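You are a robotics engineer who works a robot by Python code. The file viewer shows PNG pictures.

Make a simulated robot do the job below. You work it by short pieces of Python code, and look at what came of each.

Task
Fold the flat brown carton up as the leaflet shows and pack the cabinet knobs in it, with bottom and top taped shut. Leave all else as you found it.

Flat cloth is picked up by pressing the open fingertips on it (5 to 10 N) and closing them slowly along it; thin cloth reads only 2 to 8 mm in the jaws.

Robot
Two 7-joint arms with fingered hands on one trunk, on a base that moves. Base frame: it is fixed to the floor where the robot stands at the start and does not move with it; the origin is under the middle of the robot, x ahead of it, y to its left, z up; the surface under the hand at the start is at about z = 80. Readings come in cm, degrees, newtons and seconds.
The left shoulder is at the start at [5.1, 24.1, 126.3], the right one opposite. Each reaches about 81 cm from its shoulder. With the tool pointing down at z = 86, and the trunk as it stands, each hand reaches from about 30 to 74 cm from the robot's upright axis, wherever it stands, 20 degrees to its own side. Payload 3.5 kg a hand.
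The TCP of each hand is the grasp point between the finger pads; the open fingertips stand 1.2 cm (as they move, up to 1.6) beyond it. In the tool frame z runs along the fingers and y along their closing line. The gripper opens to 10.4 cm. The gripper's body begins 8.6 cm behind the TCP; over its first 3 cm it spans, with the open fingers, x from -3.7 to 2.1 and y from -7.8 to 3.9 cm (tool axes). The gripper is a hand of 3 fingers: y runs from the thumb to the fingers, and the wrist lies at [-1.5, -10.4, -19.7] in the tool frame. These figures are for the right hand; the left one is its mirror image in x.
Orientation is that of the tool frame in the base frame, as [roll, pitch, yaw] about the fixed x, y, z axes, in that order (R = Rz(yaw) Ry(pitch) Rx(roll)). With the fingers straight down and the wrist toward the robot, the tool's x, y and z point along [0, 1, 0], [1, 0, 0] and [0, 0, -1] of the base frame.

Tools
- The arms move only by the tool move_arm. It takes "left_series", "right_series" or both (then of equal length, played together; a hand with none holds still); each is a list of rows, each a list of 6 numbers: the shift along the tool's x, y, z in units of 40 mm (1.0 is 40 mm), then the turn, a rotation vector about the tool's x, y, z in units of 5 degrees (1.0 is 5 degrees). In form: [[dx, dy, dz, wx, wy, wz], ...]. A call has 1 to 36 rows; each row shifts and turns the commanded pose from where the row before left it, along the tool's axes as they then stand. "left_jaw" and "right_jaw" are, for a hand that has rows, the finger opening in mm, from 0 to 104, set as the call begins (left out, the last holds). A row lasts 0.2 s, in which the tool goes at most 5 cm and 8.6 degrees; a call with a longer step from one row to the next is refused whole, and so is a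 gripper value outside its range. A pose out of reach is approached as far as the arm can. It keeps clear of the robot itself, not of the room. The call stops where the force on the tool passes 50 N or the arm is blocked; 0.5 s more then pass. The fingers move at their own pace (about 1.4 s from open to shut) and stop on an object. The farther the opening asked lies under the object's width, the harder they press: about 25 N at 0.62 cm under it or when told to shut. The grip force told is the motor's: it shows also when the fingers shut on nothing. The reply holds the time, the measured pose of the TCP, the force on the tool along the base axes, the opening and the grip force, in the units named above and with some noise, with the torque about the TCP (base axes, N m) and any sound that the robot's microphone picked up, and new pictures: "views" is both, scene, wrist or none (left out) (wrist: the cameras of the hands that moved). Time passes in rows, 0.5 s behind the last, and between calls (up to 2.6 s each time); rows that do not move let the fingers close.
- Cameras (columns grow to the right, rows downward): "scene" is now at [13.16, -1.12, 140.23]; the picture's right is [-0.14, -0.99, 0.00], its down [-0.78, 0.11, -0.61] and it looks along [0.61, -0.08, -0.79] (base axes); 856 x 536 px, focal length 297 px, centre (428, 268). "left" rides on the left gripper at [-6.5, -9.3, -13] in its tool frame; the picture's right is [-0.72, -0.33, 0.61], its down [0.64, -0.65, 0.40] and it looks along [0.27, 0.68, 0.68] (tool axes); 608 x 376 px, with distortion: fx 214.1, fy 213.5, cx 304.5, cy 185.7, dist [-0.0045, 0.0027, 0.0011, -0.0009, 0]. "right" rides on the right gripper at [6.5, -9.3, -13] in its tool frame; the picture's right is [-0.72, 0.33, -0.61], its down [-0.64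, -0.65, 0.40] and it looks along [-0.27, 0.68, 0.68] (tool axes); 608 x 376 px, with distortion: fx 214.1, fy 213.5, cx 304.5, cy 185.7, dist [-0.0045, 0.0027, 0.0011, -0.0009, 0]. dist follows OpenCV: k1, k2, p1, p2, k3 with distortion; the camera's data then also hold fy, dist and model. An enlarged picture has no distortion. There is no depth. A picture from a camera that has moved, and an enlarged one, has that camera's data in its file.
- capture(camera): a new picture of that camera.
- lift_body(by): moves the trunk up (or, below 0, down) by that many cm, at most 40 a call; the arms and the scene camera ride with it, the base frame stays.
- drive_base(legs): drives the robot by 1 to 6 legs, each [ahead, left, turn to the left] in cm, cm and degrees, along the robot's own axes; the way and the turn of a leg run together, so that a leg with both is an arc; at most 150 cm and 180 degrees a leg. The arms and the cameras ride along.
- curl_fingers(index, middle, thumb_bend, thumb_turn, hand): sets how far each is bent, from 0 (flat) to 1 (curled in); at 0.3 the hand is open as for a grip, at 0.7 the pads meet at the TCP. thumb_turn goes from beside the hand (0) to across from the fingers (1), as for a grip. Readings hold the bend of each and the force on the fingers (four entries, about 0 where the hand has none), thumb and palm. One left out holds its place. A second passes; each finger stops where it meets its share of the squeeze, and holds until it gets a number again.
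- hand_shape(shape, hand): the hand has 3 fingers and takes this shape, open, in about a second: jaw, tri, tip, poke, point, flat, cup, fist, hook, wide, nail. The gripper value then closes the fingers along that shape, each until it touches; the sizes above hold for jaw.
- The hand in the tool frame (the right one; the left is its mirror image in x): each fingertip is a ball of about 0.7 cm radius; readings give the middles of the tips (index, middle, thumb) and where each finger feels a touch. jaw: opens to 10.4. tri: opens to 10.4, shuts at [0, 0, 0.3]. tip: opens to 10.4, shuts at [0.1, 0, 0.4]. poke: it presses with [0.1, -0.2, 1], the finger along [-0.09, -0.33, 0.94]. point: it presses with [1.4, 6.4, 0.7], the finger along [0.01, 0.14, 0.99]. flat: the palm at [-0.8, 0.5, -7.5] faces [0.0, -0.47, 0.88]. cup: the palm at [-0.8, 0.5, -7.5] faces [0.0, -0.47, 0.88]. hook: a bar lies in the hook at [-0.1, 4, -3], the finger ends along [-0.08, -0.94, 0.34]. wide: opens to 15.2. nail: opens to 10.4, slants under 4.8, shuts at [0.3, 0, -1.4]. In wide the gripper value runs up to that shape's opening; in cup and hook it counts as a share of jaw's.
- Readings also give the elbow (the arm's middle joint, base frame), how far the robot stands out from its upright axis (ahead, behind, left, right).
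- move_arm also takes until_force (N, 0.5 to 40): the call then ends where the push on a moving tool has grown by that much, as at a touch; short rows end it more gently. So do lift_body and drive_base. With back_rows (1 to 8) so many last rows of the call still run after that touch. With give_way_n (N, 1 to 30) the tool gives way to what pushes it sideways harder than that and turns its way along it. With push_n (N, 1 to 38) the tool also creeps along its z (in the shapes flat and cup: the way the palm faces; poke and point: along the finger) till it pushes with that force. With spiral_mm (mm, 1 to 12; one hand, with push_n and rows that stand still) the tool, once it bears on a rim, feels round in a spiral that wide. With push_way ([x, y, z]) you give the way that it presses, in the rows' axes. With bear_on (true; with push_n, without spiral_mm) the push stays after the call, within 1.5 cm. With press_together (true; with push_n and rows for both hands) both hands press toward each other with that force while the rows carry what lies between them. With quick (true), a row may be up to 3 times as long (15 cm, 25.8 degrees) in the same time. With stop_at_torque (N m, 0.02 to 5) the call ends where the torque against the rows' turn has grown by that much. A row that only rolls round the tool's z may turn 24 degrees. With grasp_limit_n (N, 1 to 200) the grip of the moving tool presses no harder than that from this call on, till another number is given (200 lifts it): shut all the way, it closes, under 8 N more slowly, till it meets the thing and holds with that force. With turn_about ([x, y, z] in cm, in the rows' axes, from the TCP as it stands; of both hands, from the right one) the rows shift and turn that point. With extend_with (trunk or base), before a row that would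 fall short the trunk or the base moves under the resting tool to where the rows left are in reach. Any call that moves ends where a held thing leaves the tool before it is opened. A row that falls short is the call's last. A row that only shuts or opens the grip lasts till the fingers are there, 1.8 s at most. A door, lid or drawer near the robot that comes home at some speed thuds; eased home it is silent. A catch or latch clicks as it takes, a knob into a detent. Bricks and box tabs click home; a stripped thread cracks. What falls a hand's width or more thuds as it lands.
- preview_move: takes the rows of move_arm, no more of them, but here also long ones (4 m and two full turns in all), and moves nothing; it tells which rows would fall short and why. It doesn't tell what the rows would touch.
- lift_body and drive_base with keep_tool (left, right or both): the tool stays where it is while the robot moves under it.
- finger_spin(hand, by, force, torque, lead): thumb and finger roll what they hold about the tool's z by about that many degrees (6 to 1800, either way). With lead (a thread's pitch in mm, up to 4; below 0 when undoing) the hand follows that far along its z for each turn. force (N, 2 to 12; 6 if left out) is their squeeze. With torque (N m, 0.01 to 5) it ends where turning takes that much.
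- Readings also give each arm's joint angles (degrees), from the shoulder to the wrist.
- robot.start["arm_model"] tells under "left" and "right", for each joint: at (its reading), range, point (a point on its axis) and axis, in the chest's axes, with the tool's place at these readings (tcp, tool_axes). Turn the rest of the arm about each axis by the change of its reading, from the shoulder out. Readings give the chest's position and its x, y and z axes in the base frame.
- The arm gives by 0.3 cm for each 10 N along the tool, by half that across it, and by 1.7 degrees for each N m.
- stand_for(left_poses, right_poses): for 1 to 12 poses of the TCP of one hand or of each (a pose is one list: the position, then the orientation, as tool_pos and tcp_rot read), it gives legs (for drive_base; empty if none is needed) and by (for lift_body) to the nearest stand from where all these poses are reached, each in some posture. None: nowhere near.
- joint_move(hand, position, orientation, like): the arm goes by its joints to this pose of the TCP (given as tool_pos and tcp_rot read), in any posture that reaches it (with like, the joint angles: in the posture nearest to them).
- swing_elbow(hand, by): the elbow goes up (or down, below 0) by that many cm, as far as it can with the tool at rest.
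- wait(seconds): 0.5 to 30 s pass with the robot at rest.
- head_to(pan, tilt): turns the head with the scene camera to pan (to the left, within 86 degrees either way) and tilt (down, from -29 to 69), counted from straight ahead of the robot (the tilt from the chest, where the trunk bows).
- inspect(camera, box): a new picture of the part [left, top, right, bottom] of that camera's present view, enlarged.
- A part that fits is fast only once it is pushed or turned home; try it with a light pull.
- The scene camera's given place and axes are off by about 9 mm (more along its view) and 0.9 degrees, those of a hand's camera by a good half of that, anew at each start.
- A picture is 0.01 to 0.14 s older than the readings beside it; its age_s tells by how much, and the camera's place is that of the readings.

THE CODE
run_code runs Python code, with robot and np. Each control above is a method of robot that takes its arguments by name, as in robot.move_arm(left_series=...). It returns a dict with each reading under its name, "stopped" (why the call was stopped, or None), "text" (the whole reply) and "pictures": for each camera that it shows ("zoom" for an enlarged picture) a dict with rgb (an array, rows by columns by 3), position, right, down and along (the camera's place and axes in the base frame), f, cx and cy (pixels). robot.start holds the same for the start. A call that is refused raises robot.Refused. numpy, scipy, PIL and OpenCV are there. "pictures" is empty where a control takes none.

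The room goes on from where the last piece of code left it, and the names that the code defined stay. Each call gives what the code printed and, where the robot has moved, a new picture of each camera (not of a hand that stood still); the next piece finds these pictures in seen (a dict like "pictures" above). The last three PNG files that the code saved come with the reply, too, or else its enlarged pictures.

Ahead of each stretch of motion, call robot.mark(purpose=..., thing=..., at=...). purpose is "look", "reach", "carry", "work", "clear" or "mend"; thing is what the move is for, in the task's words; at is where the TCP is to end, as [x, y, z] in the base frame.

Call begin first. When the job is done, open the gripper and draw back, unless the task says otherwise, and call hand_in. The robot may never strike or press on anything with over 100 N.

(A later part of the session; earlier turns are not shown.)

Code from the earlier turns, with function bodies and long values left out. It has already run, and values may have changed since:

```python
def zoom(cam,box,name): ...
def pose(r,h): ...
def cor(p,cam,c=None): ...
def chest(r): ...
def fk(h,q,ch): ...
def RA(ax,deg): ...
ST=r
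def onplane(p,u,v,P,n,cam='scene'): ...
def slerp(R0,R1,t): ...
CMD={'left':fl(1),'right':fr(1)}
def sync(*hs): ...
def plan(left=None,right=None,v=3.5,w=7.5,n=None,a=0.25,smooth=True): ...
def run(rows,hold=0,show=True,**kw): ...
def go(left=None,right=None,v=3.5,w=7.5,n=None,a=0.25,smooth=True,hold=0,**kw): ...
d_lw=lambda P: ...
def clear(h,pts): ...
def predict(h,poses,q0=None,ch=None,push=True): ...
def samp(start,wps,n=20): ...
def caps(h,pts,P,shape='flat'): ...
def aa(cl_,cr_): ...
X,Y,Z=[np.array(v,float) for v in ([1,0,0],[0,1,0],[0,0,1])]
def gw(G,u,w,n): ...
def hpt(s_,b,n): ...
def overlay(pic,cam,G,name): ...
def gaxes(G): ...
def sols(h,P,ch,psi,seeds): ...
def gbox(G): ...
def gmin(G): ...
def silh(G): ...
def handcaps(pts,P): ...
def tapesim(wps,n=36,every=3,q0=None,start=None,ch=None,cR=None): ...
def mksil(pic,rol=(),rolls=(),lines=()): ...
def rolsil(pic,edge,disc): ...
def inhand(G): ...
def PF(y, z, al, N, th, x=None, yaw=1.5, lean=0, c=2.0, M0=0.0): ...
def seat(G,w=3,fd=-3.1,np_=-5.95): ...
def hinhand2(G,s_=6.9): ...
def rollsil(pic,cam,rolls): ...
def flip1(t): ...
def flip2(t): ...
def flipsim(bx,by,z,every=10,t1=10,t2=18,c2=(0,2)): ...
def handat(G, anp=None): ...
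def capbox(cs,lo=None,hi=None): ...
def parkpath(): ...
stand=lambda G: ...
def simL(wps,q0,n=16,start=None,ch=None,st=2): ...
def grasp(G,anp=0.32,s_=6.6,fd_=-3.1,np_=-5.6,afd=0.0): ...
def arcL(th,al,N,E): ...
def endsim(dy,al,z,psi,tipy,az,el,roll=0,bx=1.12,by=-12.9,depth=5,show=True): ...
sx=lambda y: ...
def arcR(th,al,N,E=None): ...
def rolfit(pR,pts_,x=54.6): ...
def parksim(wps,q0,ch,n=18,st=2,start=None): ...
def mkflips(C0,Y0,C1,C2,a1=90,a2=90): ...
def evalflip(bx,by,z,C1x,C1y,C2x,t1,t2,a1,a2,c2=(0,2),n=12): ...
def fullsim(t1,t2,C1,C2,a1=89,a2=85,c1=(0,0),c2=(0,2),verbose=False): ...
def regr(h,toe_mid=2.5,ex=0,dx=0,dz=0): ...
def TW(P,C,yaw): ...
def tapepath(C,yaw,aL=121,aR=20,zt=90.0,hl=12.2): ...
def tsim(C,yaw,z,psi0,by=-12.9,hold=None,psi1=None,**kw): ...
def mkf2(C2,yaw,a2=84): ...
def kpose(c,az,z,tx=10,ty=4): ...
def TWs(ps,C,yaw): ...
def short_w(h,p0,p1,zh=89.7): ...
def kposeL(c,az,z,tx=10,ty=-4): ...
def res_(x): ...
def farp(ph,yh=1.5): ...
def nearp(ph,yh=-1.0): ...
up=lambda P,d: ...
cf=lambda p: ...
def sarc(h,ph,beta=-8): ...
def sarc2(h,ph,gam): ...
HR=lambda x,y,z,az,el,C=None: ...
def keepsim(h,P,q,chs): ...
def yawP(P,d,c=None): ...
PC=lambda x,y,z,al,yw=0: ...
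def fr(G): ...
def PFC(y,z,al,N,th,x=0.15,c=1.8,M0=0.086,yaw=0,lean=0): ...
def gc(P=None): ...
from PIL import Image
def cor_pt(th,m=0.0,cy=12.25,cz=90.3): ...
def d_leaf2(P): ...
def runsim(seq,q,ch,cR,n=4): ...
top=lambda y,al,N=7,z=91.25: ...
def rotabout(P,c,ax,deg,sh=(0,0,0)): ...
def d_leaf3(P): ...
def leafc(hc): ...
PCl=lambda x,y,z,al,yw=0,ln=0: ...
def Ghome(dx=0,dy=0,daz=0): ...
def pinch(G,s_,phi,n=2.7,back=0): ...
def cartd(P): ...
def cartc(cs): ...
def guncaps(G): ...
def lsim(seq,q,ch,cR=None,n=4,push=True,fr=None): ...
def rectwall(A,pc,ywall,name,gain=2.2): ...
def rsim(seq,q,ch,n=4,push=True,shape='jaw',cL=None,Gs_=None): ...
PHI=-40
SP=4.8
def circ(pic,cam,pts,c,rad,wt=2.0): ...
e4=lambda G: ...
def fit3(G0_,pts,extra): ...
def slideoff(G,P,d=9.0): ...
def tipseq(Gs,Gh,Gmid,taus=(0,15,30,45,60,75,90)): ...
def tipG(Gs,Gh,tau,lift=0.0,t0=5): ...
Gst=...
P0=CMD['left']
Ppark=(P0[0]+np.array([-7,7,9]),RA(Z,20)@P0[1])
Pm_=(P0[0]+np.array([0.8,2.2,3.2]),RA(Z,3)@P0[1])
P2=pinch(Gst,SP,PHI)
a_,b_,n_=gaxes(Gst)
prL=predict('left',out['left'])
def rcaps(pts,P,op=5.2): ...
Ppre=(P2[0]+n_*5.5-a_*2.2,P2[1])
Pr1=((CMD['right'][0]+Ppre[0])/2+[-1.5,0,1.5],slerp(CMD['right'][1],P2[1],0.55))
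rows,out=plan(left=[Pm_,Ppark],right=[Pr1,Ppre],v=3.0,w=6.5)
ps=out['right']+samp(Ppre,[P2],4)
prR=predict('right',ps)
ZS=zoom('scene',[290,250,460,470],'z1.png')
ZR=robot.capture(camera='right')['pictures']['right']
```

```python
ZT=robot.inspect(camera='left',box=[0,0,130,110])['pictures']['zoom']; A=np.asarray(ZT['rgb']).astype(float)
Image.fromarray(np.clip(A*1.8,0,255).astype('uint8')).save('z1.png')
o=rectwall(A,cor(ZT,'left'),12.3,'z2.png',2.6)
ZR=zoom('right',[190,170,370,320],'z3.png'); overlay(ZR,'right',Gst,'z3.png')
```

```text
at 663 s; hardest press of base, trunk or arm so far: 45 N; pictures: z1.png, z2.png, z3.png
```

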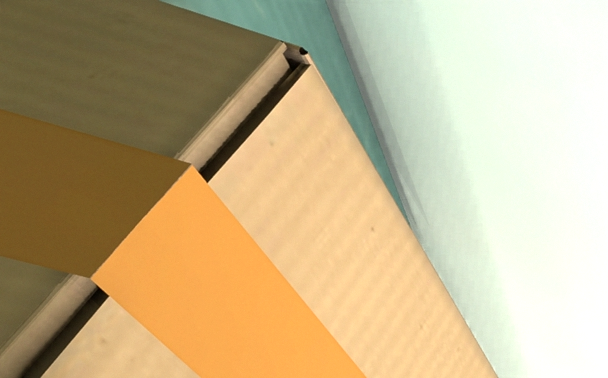

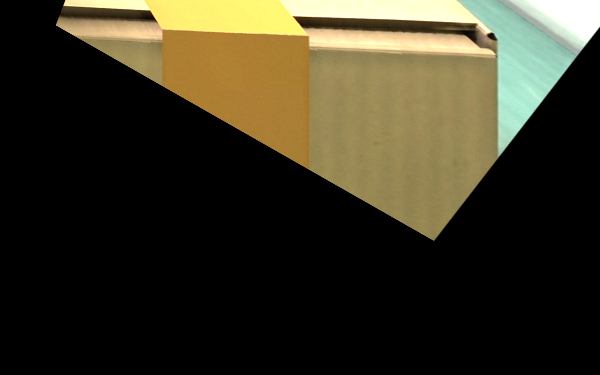

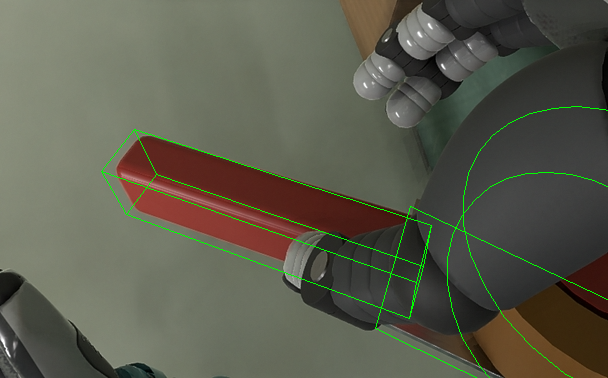

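```python
sync(); ch=chest(ST); cL=handcaps(fk('left',np.array(ST['left_joint angles']),ch)[2],pose(ST,'left'))[:9]
Gh=Ghome(-0.4,-1.0,0); qR=predict('right',samp(CMD['right'],[P2],4))[-1][0]
for t in (0,10,20,30,40,50,60,70,80,90):
    G=tipG(Gst,Gh,t,0.1,15); P=pinch(G,SP,PHI); qR,e,ea,pts=predict('right',[P]*2,qR,ch)[-1]; hc=rcaps(pts,P,2.2)
    print(t,np.round(P[0],1),np.round(qR).astype(int),'elb',np.round(pts[3]),'leaf',leafc(hc),'aa %.1f %s %s'%aa(cL,hc),'gun-L %.1f %s %s'%aa(cL,guncaps(G)[:4]),'gun-cart',cartc(guncaps(G)),'hand-cart',cartc(hc),'wall %.1f'%(d_lw(gw(G,*hpt(12.9,0,2.8)))-1.5),'ERR %.1f'%e if e>.15 else '')
r=go(right=[P2],v=2.0,w=3,show=False); print(ST['right_tool_pos'],P2[0],ST['right_ft_force'],ST['right_finger forces'])
ZR=zoom('right',[190,130,400,320],'z3.png'); overlay(ZR,'right',Gst,'z3.png')
ZS=zoom('scene',[290,250,420,370],'z1.png'); overlay(ZS,'scene',Gst,'z1.png')
```

```text
0 [38.3  8.3 95.5] [ 14  12 -49 103  78 -19  81] elb [ 13. -34.  91.] leaf (4.0, 'elb') aa 14.1 hand thumb2 gun-L 8.3 palm handle gun-cart (6.2, 'roll') hand-cart (4.0, 'fing') wall 25.9 
10 [36.9 10.6 95.7] [ 12   8 -49 108  49 -27  99] elb [ 12. -32.  90.] leaf (4.3, 'elb') aa 12.3 hand thumb2 gun-L 6.2 palm handle gun-cart (6.5, 'roll') hand-cart (5.0, 'fing') wall 22.7 
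20 [35.6 13.  95.4] [ 13   5 -52 110  30 -34 108] elb [ 12. -30.  90.] leaf (5.1, 'elb') aa 11.1 hand thumb2 gun-L 4.9 hand handle gun-cart (6.7, 'roll') hand-cart (5.8, 'fing') wall 19.5 
30 [34.8 15.5 94.7] [ 18   3 -58 109  18 -40 114] elb [ 15. -29.  91.] leaf (6.2, 'elb') aa 10.2 hand thumb2 gun-L 4.7 hand handle gun-cart (6.3, 'roll') hand-cart (6.1, 'fing') wall 16.2 
40 [34.3 17.9 93.5] [ 26   1 -65 106  12 -46 118] elb [ 19. -28.  92.] leaf (7.8, 'elb') aa 10.0 hand thumb2 gun-L 5.4 hand handle gun-cart (5.5, 'roll') hand-cart (5.8, 'palm') wall 12.9 
50 [34.  20.2 91.9] [ 36  -1 -73 101   9 -49 122] elb [ 23. -26.  94.] leaf (7.4, 'elb') aa 7.4 hand cam gun-L 6.2 wr handle gun-cart (4.5, 'roll') hand-cart (5.5, 'palm') wall 10.0 
60 [33.8 22.1 90. ] [ 42  -5 -80  95   8 -52 121] elb [ 25. -24.  96.] leaf (8.2, 'elb') aa 5.5 hand cam gun-L 7.6 wr handle gun-cart (3.3, 'roll') hand-cart (5.8, 'palm') wall 7.7 
70 [33.6 23.5 88. ] [ 45  -9 -84  89   6 -54 117] elb [ 26. -22.  97.] leaf (10.1, 'elb') aa 4.5 hand cam gun-L 10.0 wr handle gun-cart (2.6, 'roll') hand-cart (6.8, 'palm') wall 6.0 
80 [33.4 24.5 85.6] [ 47 -13 -88  84   3 -56 114] elb [ 26. -20.  98.] leaf (12.1, 'elb') aa 4.3 wr cam gun-L 12.9 wr handle gun-cart (2.8, 'roll') hand-cart (8.2, 'palm') wall 4.8 
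90 [33.1 25.  83.2] [ 47 -17 -92  78  -3 -59 113] elb [ 25. -18.  98.] leaf (14.3, 'elb') aa 3.9 fore cam gun-L 15.9 wr handle gun-cart (2.9, 'roll') hand-cart (9.6, 'palm') wall 4.3 
[38.18, 8.47, 95.46] [38.29  8.28 95.39] [-0.4, -0.2, -0.3] [0.0, 0.1, 0.0, 0.0, 0.1, 0.1]
at 664 s; hardest press of base, trunk or arm so far: 45 N; pictures: scene, right, z3.png, z1.png
```

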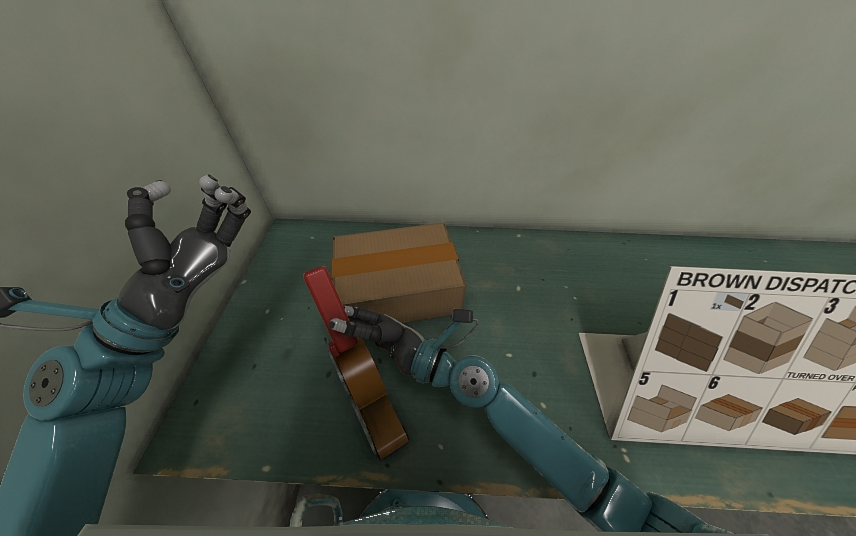

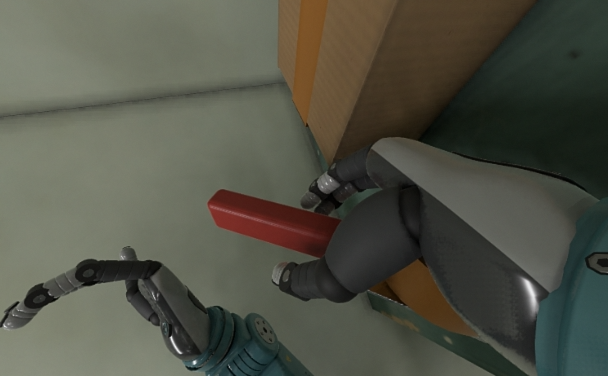

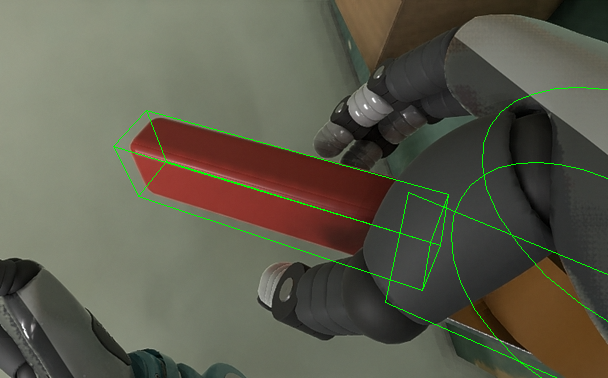

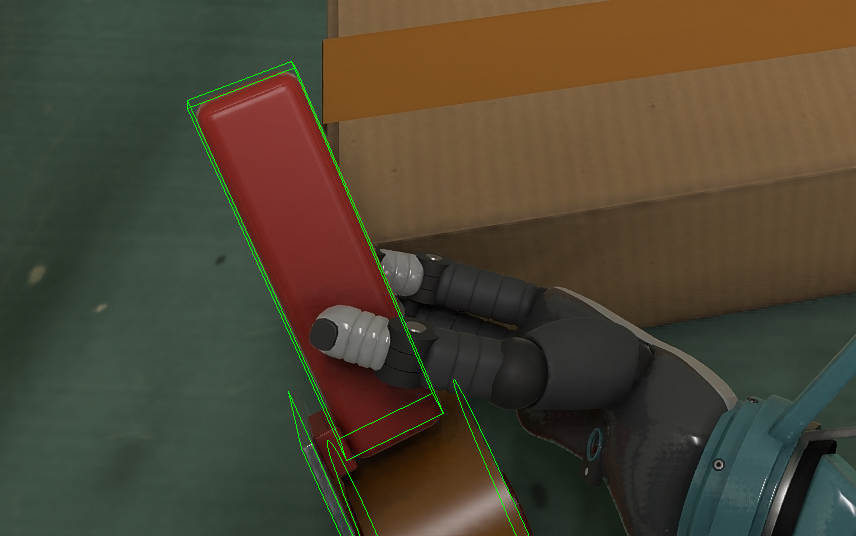

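```python
r=run({'right':[[0]*6]*3},right_jaw=0); print(ST['right_fingertips'],ST['right_bend'] if 'right_bend' in ST else '')
ZR=zoom('right',[190,130,400,320],'z3.png'); overlay(ZR,'right',Gst,'z3.png')
ZS=zoom('scene',[290,250,460,470],'z1.png'); overlay(ZS,'scene',Gst,'z1.png')
```

```text
t 667.0 stopped: None
  L [38.0, 15.6, 117.84] [-19.8, 29.3, -116.6] F [0.5, 0.2, -0.3] M [0.0, 0.0, -0.02] gap 8.49 grip 0.1 ff [0.0, 0.1, 0.1, 0.0, 0.1, 0.0] 
     q [-13.2, 21.8, 14.9, 137.5, 128.7, -32.6, 64.5] elb [0.24, 30.25, 92.85]
  R [38.17, 8.46, 95.45] [-53.1, -35.3, -21.4] F [-0.3, 0.4, 0.3] M [-0.02, 0.03, 0.02] gap 1.68 grip 24.7 ff [15.1, 7.7, 0.0, 0.1, 23.5, 0.1] 
     q [12.3, 10.6, -47.3, 103.6, 76.7, -21.1, 80.3] elb [12.0, -33.48, 90.19]
  chest [5.56, -5.64, 120.37] [0.9916, 0.0044, -0.1294] out [43.5, 24.0, 42.3, 34.0] base [1.15, -5.56, 0.4]
  >> left_mean force: [-0.02, 0.06, -0.03]
  >> right_mean force: [0.09, 0.21, -0.13]
  >> right_touch: [[0.74, 1.13, 0.35], [-1.2, 1.16, 0.35], [0.05, -0.97, 0.27]]
  >> right joints allow a turn about the tool's z of: [140.0, -10.0]
  >> hardest press of base, trunk or arm so far: 45 N
  >> stops so far: 1
[[0.74, 1.66, 0.4], [-1.21, 1.65, 0.35], [0.05, -1.49, 0.25]] [0.63, 0.63, 0.64, 1.0]
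at 667 s; hardest press of base, trunk or arm so far: 45 N; pictures: scene, right, z3.png, z1.png
```

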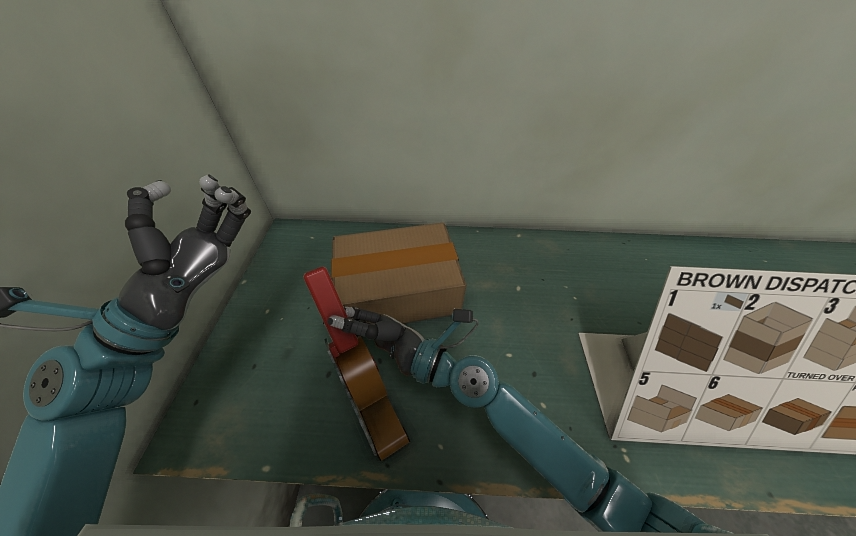

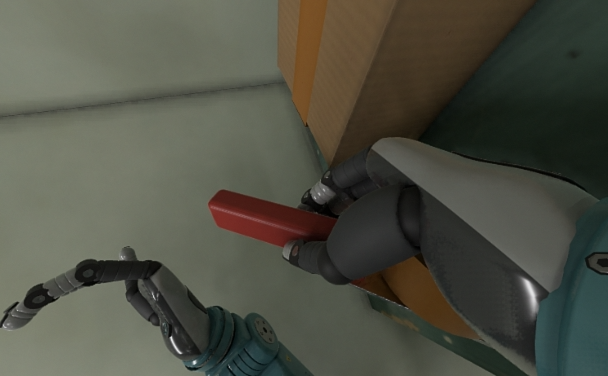

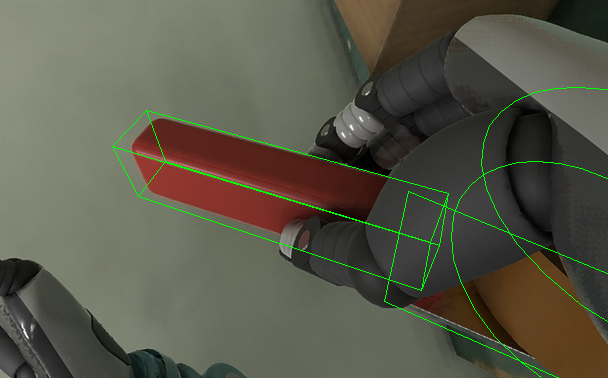

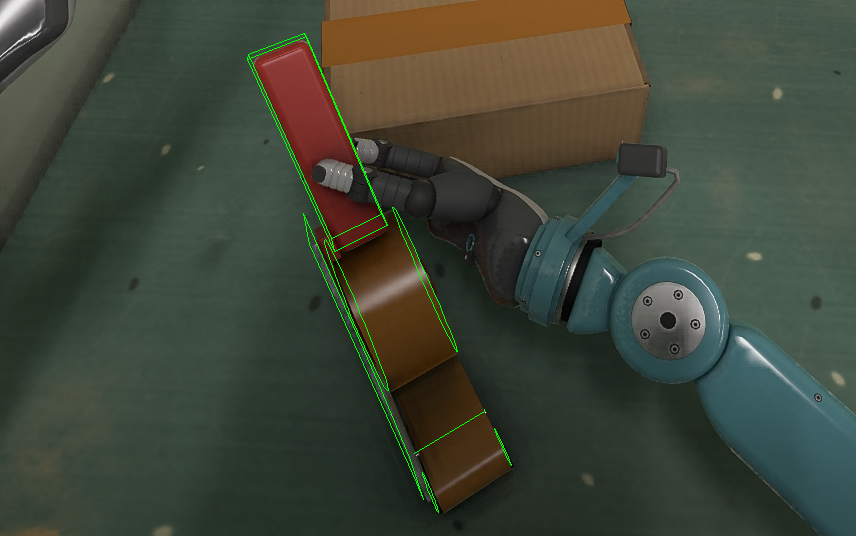

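```python
fpath=lambda s_:pinch(tipG(Gst,Gh,87*s_,0.1*min(1,s_*5),15),SP,PHI)
print(fpath(0)[0],CMD['right'][0])
robot.mark(purpose='carry',thing='tape gun, laid on its plate at its old place',at=[float(x) for x in pinch(Gh,SP,PHI)[0]])
r=go(right=fpath,v=2.2,w=5.0,hold=1); print(ST['right_fingertips'])
Gn=tipG(Gst,Gh,87,0.1,15)
ZS=zoom('scene',[160,290,380,430],'z1.png'); overlay(ZS,'scene',Gn,'z1.png')
ZR=robot.capture(camera='right')['pictures']['right']; overlay(ZR,'right',Gn,'z2.png')
```

```text
[38.29  8.28 95.38] [38.29  8.28 95.39]
t 672.0 stopped: None
  L [38.0, 15.6, 117.86] [-19.8, 29.3, -116.6] F [0.0, -0.3, 0.5] M [0.02, 0.02, 0.01] gap 8.49 grip 0.0 ff [0.1, 0.0, 0.1, 0.0, 0.0, 0.0] 
     q [-13.2, 21.8, 14.9, 137.5, 128.7, -32.6, 64.5] elb [0.27, 30.27, 92.95]
  R [33.08, 25.19, 83.79] [-177.6, -42.6, 95.5] F [-0.6, -0.5, -0.5] M [0.02, 0.01, -0.09] gap 1.56 grip 24.9 ff [16.0, 6.9, 0.1, 0.0, 23.4, 0.0] 
     q [45.8, -16.2, -90.5, 79.3, -1.9, -58.1, 113.1] elb [25.26, -18.49, 97.67]
  chest [5.56, -5.64, 120.4] [0.9916, 0.0044, -0.1293] out [43.5, 24.0, 42.3, 30.6] base [1.15, -5.56, 0.4]
  >> right_touch: [[0.64, 1.24, 0.39], [-1.07, 1.17, 0.44], [0.05, -1.13, 0.38]]
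  >> right joints allow a turn about the tool's z of: [0.0, -120.0]
  >> hardest press of base, trunk or arm so far: 45 N
  >> stops so far: 1
[[0.74, 1.66, 0.4], [-1.24, 1.48, 0.42], [0.15, -1.52, 0.32]]
at 672 s; hardest press of base, trunk or arm so far: 45 N; pictures: scene, right, z1.png, z2.png
```

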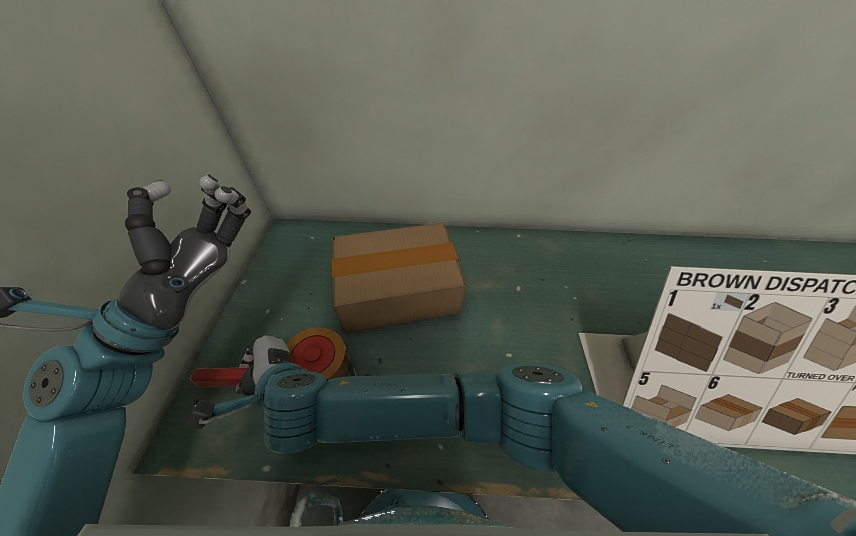

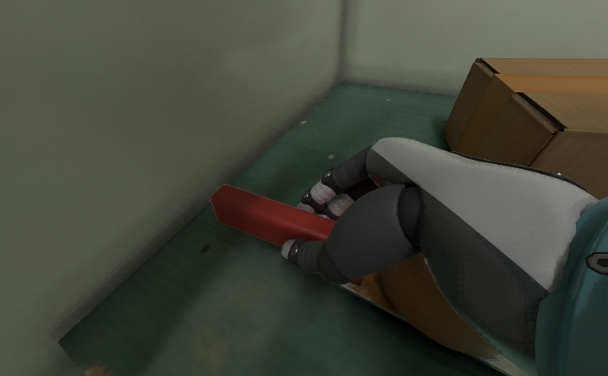

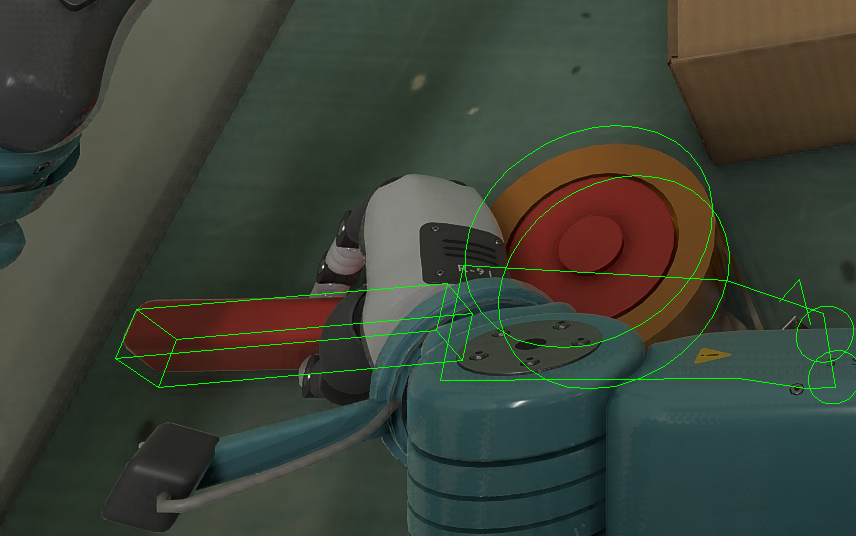

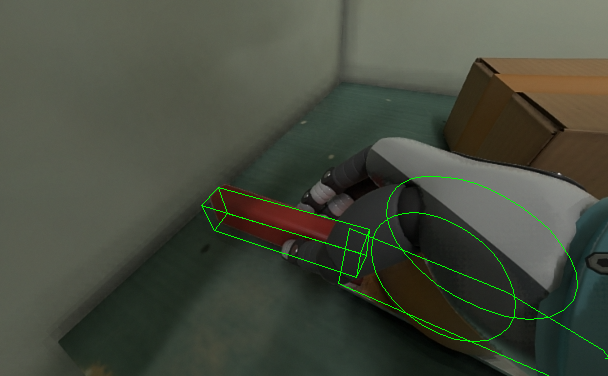

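```python
Pf=pinch(Ghome(0,-0.6,2.5),SP,PHI); Pf=(Pf[0]+[0,0,-0.15],Pf[1])
rows,out=plan(right=[Pf],n=4,a=0)
r=run(rows,until_force=3.5)
ZT=zoom('right',[430,40,608,170],'z1.png')
```

```text
t 673.3 stopped: None
  L [38.0, 15.61, 117.86] [-19.8, 29.3, -116.6] F [0.2, -0.1, -0.2] M [0.04, 0.02, 0.02] gap 8.49 grip 0.1 ff [0.0, 0.0, 0.0, 0.1, 0.0, 0.0] 
     q [-13.2, 21.8, 14.9, 137.5, 128.7, -32.6, 64.5] elb [0.27, 30.27, 92.95]
  R [32.92, 25.58, 83.08] [-179.9, -40.1, 99.7] F [-1.3, -1.1, -0.4] M [-0.03, -0.02, -0.09] gap 1.56 grip 25.1 ff [15.5, 7.5, 0.0, 0.0, 23.8, 0.0] 
     q [46.7, -17.5, -91.8, 76.2, -1.2, -56.4, 110.5] elb [25.25, -17.63, 98.24]
  chest [5.56, -5.63, 120.4] [0.9916, 0.0044, -0.1293] out [43.5, 24.0, 42.3, 30.7] base [1.15, -5.56, 0.4]
  >> right_touch: [[0.73, 1.23, 0.37], [-1.01, 1.09, 0.33], [0.08, -1.08, 0.23]]
  >> right joints allow a turn about the tool's z of: [0.0, -110.0]
  >> hardest press of base, trunk or arm so far: 45 N
  >> stops so far: 1
at 673 s; hardest press of base, trunk or arm so far: 45 N; pictures: scene, right, z1.png
```

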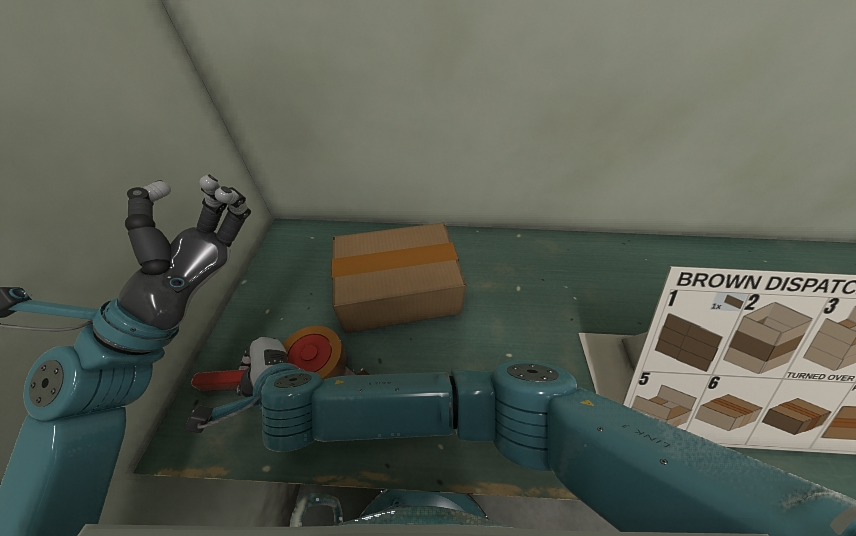

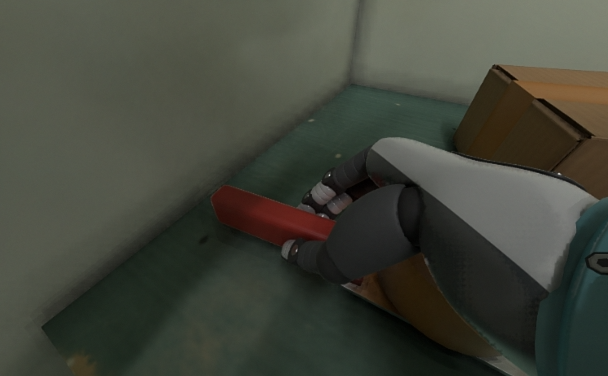

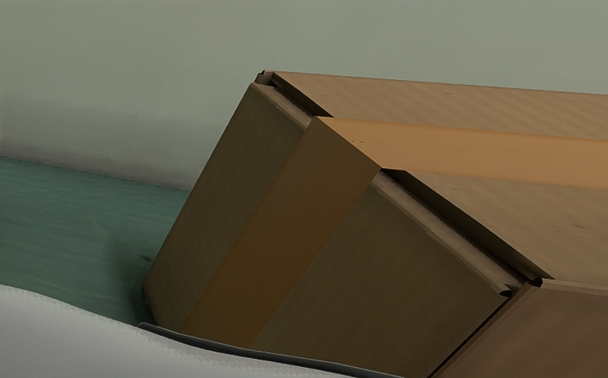

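```python
sync('right'); P0=CMD['right']; ch=chest(ST)
Rr=RA(Z,-5)@P0[1]
Wr=[(P0[0]-P0[1][:,2]*6.5+[0,0,0.5],P0[1]),(np.array([33,6,97.]),Rr),(np.array([34,-8,100.]),RA(Z,-10)@RA(X,-15)@P0[1])]
rows,out=plan(right=Wr,v=4.0,w=6); pr=predict('right',out['right']); ok=True
for i,(P,x) in enumerate(zip(out['right'],pr)):
    hc=rcaps(x[3],P,4.8); a1=aa(cL,hc); lf=leafc(hc); ok&=a1[0]>2 and lf[0]>2.5
    if i%2==0 or i==len(pr)-1: print(i,np.round(P[0],1),np.round(x[0]).astype(int),'elb',np.round(x[3][3]),'wr',np.round(x[3][5]),'leaf',lf,'aa %.1f'%a1[0],cartc(hc))
print(ok)
```

```text
0 [33.1 25.1 83.9] [ 47 -16 -91  79   0 -58 110] elb [ 26. -18.  99.] wr [25. 10. 98.] leaf (13.9, 'elb') aa 3.8 (9.6, 'palm')
2 [33.6 21.4 88.6] [ 51 -10 -88  95   5 -67 107] elb [ 28. -22.  99.] wr [ 26.   6. 103.] leaf (10.1, 'elb') aa 5.1 (7.8, 'palm')
4 [33.4 15.2 93. ] [ 53  -1 -85 113   7 -78 107] elb [ 29. -26.  99.] wr [ 25.   0. 107.] leaf (5.4, 'elb') aa 9.0 (7.1, 'fing')
6 [33.   8.2 96.3] [ 54  10 -81 130  10 -86 108] elb [ 30. -32. 100.] wr [ 24.  -7. 110.] leaf (1.3, 'elb') aa 12.8 (9.7, 'fing2')
8 [33.1  1.5 98.3] [ 57  17 -76 141  18 -96 107] elb [ 31. -36. 101.] wr [ 24. -12. 114.] leaf (0.3, 'elb') aa 17.1 (11.7, 'fing2')
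10 [33.7 -5.  99.7] [  60   25  -69  144   29 -104  105] elb [ 31. -40. 104.] wr [ 26. -15. 116.] leaf (1.1, 'elb') aa 22.3 (13.1, 'fing2')
12 [ 34.  -8. 100.] [  61   29  -66  144   34 -106  104] elb [ 31. -42. 105.] wr [ 27. -17. 117.] leaf (1.9, 'elb') aa 23.9 (13.5, 'fing2')
False
at 673 s; hardest press of base, trunk or arm so far: 45 N; pictures: none, as the robot has not moved
```

```python
for k1,k2,pe in ((0.3,0.55,(38,0,97)),(0.35,0.6,(36,2,98)),(0.45,0.75,(37,0,98))):
    Wr=[(P0[0]-P0[1][:,2]*6.0+[0,0,0.7],P0[1]),(np.array([35,12,95.5]),slerp(P0[1],P2[1],k1)),(np.array(pe,float),slerp(P0[1],P2[1],k2))]
    rows,out=plan(right=Wr,v=4.0,w=6.5); pr=predict('right',out['right'])
    H=[rcaps(x[3],P,4.8) for P,x in zip(out['right'],pr)]
    print(k1,k2,len(pr),np.round(pr[-1][0]).astype(int),'elb',np.round(pr[-1][3][3]),'wr',np.round(pr[-1][3][5]),'leaf',min(leafc(h) for h in H),'aa %.1f'%min(aa(cL,h)[0] for h in H),min(cartc(h) for h in H),'gun',[round(aa(h,guncaps(Gh))[0],1) for h in H[:7]])
```

```text
0.3 0.55 12 [ 44  41 -70 124  38 -26 119] elb [ 23. -47. 101.] wr [ 33. -21. 102.] leaf (1.2, 'elb') aa 3.8 (5.3, 'fing') gun [np.float64(0.5), np.float64(1.6), np.float64(1.8), np.float64(3.7), np.float64(6.0), np.float64(7.8), np.float64(7.6)]
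0.35 0.6 13 [ 42  38 -70 127  29 -28 129] elb [ 23. -46. 100.] wr [ 31. -19. 102.] leaf (1.1, 'elb') aa 3.8 (5.2, 'fing') gun [np.float64(0.5), np.float64(1.3), np.float64(1.6), np.float64(2.8), np.float64(4.5), np.float64(6.4), np.float64(7.4)]
0.45 0.75 17 [ 39  42 -70 123  34 -14 134] elb [ 21. -48. 100.] wr [ 31. -22.  99.] leaf (1.5, 'elb') aa 3.8 (5.0, 'fing') gun [np.float64(0.4), np.float64(0.8), np.float64(1.7), np.float64(1.8), np.float64(2.9), np.float64(4.2), np.float64(5.5)]
at 673 s; hardest press of base, trunk or arm so far: 45 N; pictures: none, as the robot has not moved
```

```python
Wr=[(P0[0]-P0[1][:,2]*5.5+[0,0,0.7],P0[1]),(np.array([34.0,15.5,97.5]),slerp(P0[1],P2[1],0.15))]
rows,out=plan(right=Wr,v=3.5,w=6); pr=predict('right',out['right']); H=[rcaps(x[3],P,4.8) for P,x in zip(out['right'],pr)]
lf=min(leafc(h) for h in H); am=min(aa(cL,h)[0] for h in H); print(np.round(pr[-1][0]),np.round(pr[-1][3][3]),lf,am)
if lf[0]>3.5 and am>2.5:
    robot.mark(purpose='clear',thing='tape gun',at=[float(x) for x in Wr[-1][0]])
    r=run({'right':[[0]*6]*3+rows['right']},right_jaw=48)
    ZS=zoom('scene',[160,290,400,440],'z1.png'); overlay(ZS,'scene',Ghome(),'z1.png')
    ZR=robot.capture(camera='right')['pictures']['right']; overlay(ZR,'right',Ghome(),'z2.png')
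```

```text
[ 56.   3. -79. 116.  16. -71. 113.] [ 31. -28. 100.] (3.7, 'elb') 3.8920912276809974
t 677.0 stopped: None
  L [38.0, 15.59, 117.86] [-19.8, 29.3, -116.6] F [-0.1, -0.8, 0.5] M [0.04, 0.0, 0.01] gap 8.49 grip 0.1 ff [0.0, 0.1, 0.0, 0.1, 0.0, 0.0] 
     q [-13.2, 21.9, 15.0, 137.6, 128.7, -32.5, 64.6] elb [0.37, 30.42, 93.04]
  R [34.03, 15.44, 97.3] [-168.8, -51.1, 89.6] F [-1.3, -0.6, -0.2] M [-0.02, -0.01, -0.01] gap 4.69 grip 0.0 ff [0.0, 0.1, 0.0, 0.0, 0.1, 0.0] 
     q [59.7, 3.3, -82.0, 116.1, 17.2, -70.0, 117.4] elb [31.9, -28.49, 101.87]
  chest [5.57, -5.64, 120.36] [0.9916, 0.0044, -0.1296] out [43.5, 24.0, 42.4, 30.0] base [1.15, -5.56, 0.4]
  >> right joints allow a turn about the tool's z of: [100.0, -360.0]
  >> hardest press of base, trunk or arm so far: 45 N
  >> stops so far: 1
at 677 s; hardest press of base, trunk or arm so far: 45 N; pictures: scene, right, z1.png, z2.png
```

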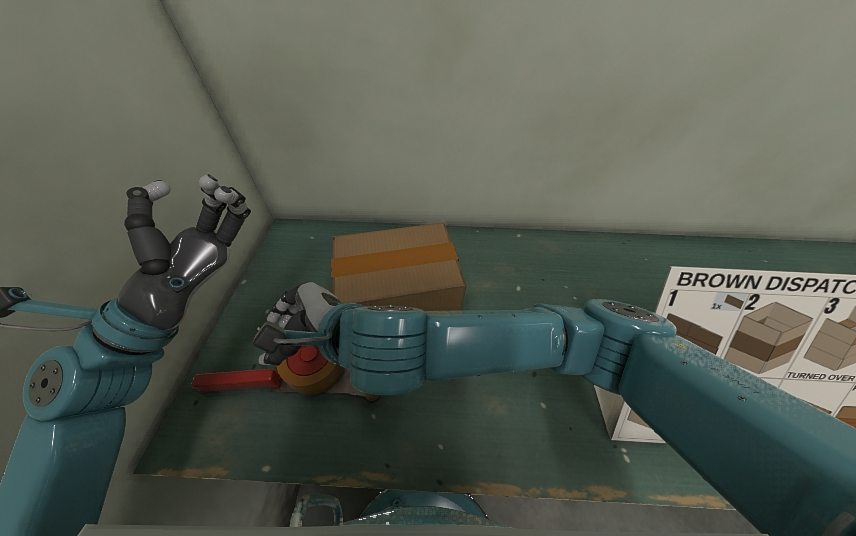

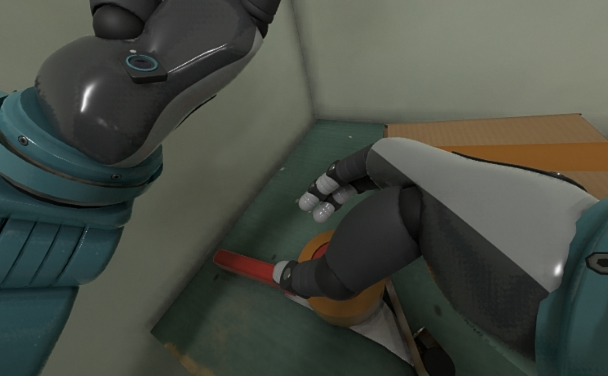

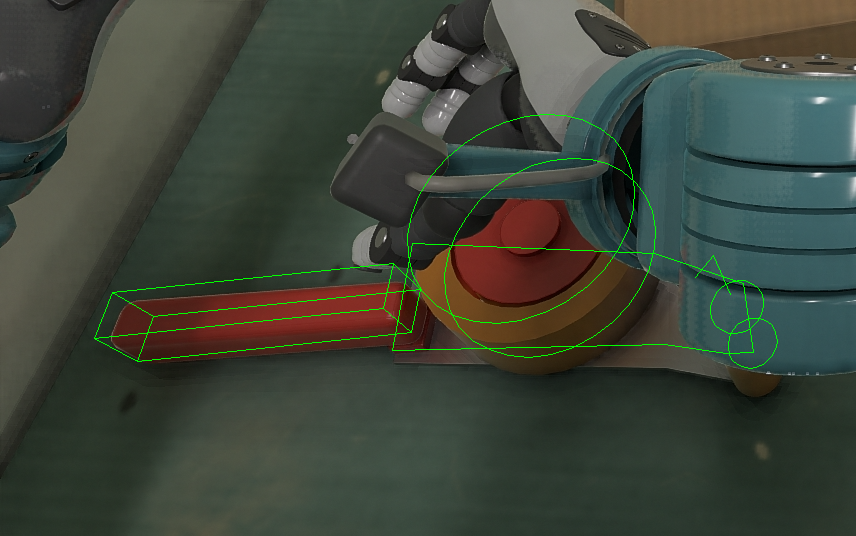

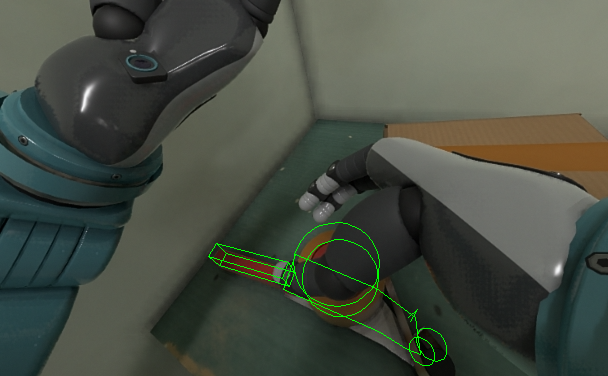

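```python
S0=robot.start['pictures']['scene']; Image.fromarray(np.asarray(S0['rgb']).astype('uint8')).save('z1.png')
overlay(S0,'scene',Ghome(),'z1.png')
ZB=zoom('scene',[320,212,480,312],'z2.png')
r=robot.capture(camera='scene'); S1=r['pictures']['scene']
print('leaflet corner now',onplane(S1,580,333,[0,0,80.2],Z),onplane(S1,612,439,[0,0,80.2],Z))
print(ST['left_finger forces'],ST['right_finger forces'],ST['hardest press of base, trunk or arm so far'])
```

```text
leaflet corner now [ 44.57 -36.71  80.2 ] [ 25.55 -36.14  80.2 ]
[0.0, 0.1, 0.0, 0.1, 0.0, 0.0] [0.0, 0.1, 0.0, 0.0, 0.1, 0.0] 45 N
at 677 s; hardest press of base, trunk or arm so far: 45 N; pictures: z1.png, z2.png
```

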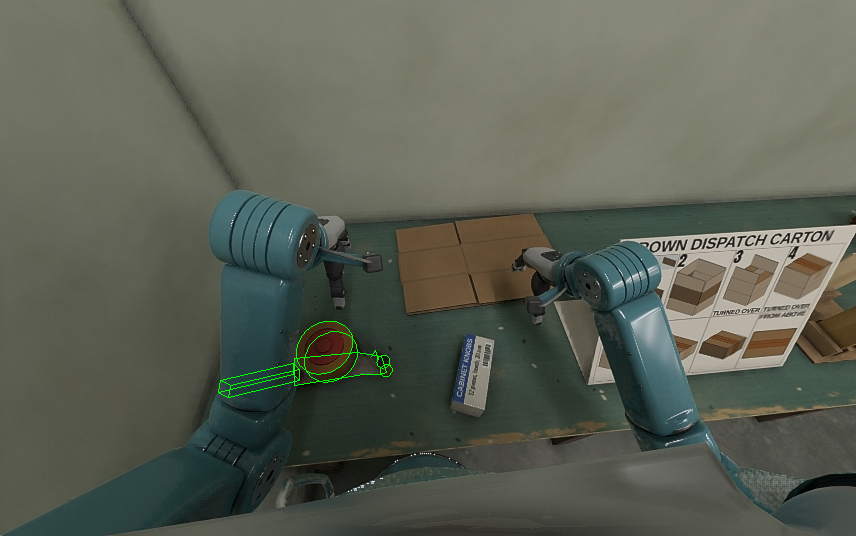

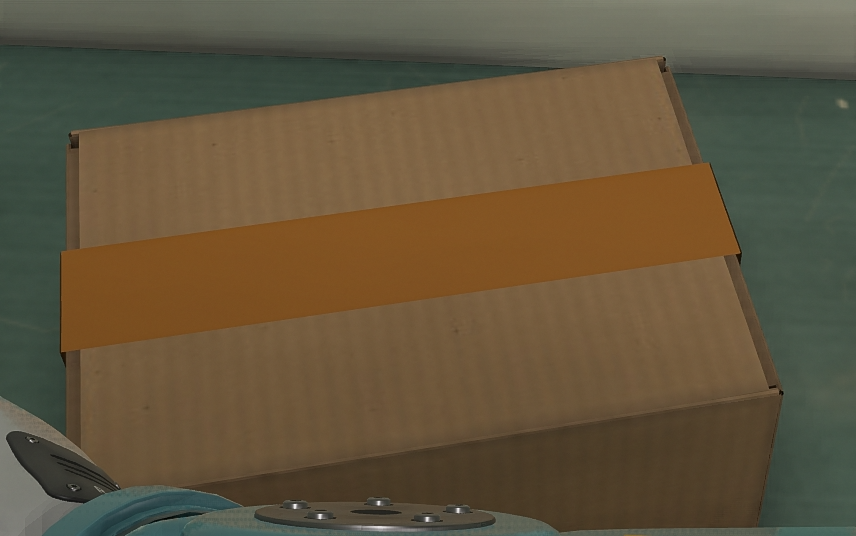

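Request:
hand_in()

```text
Handed in.
```

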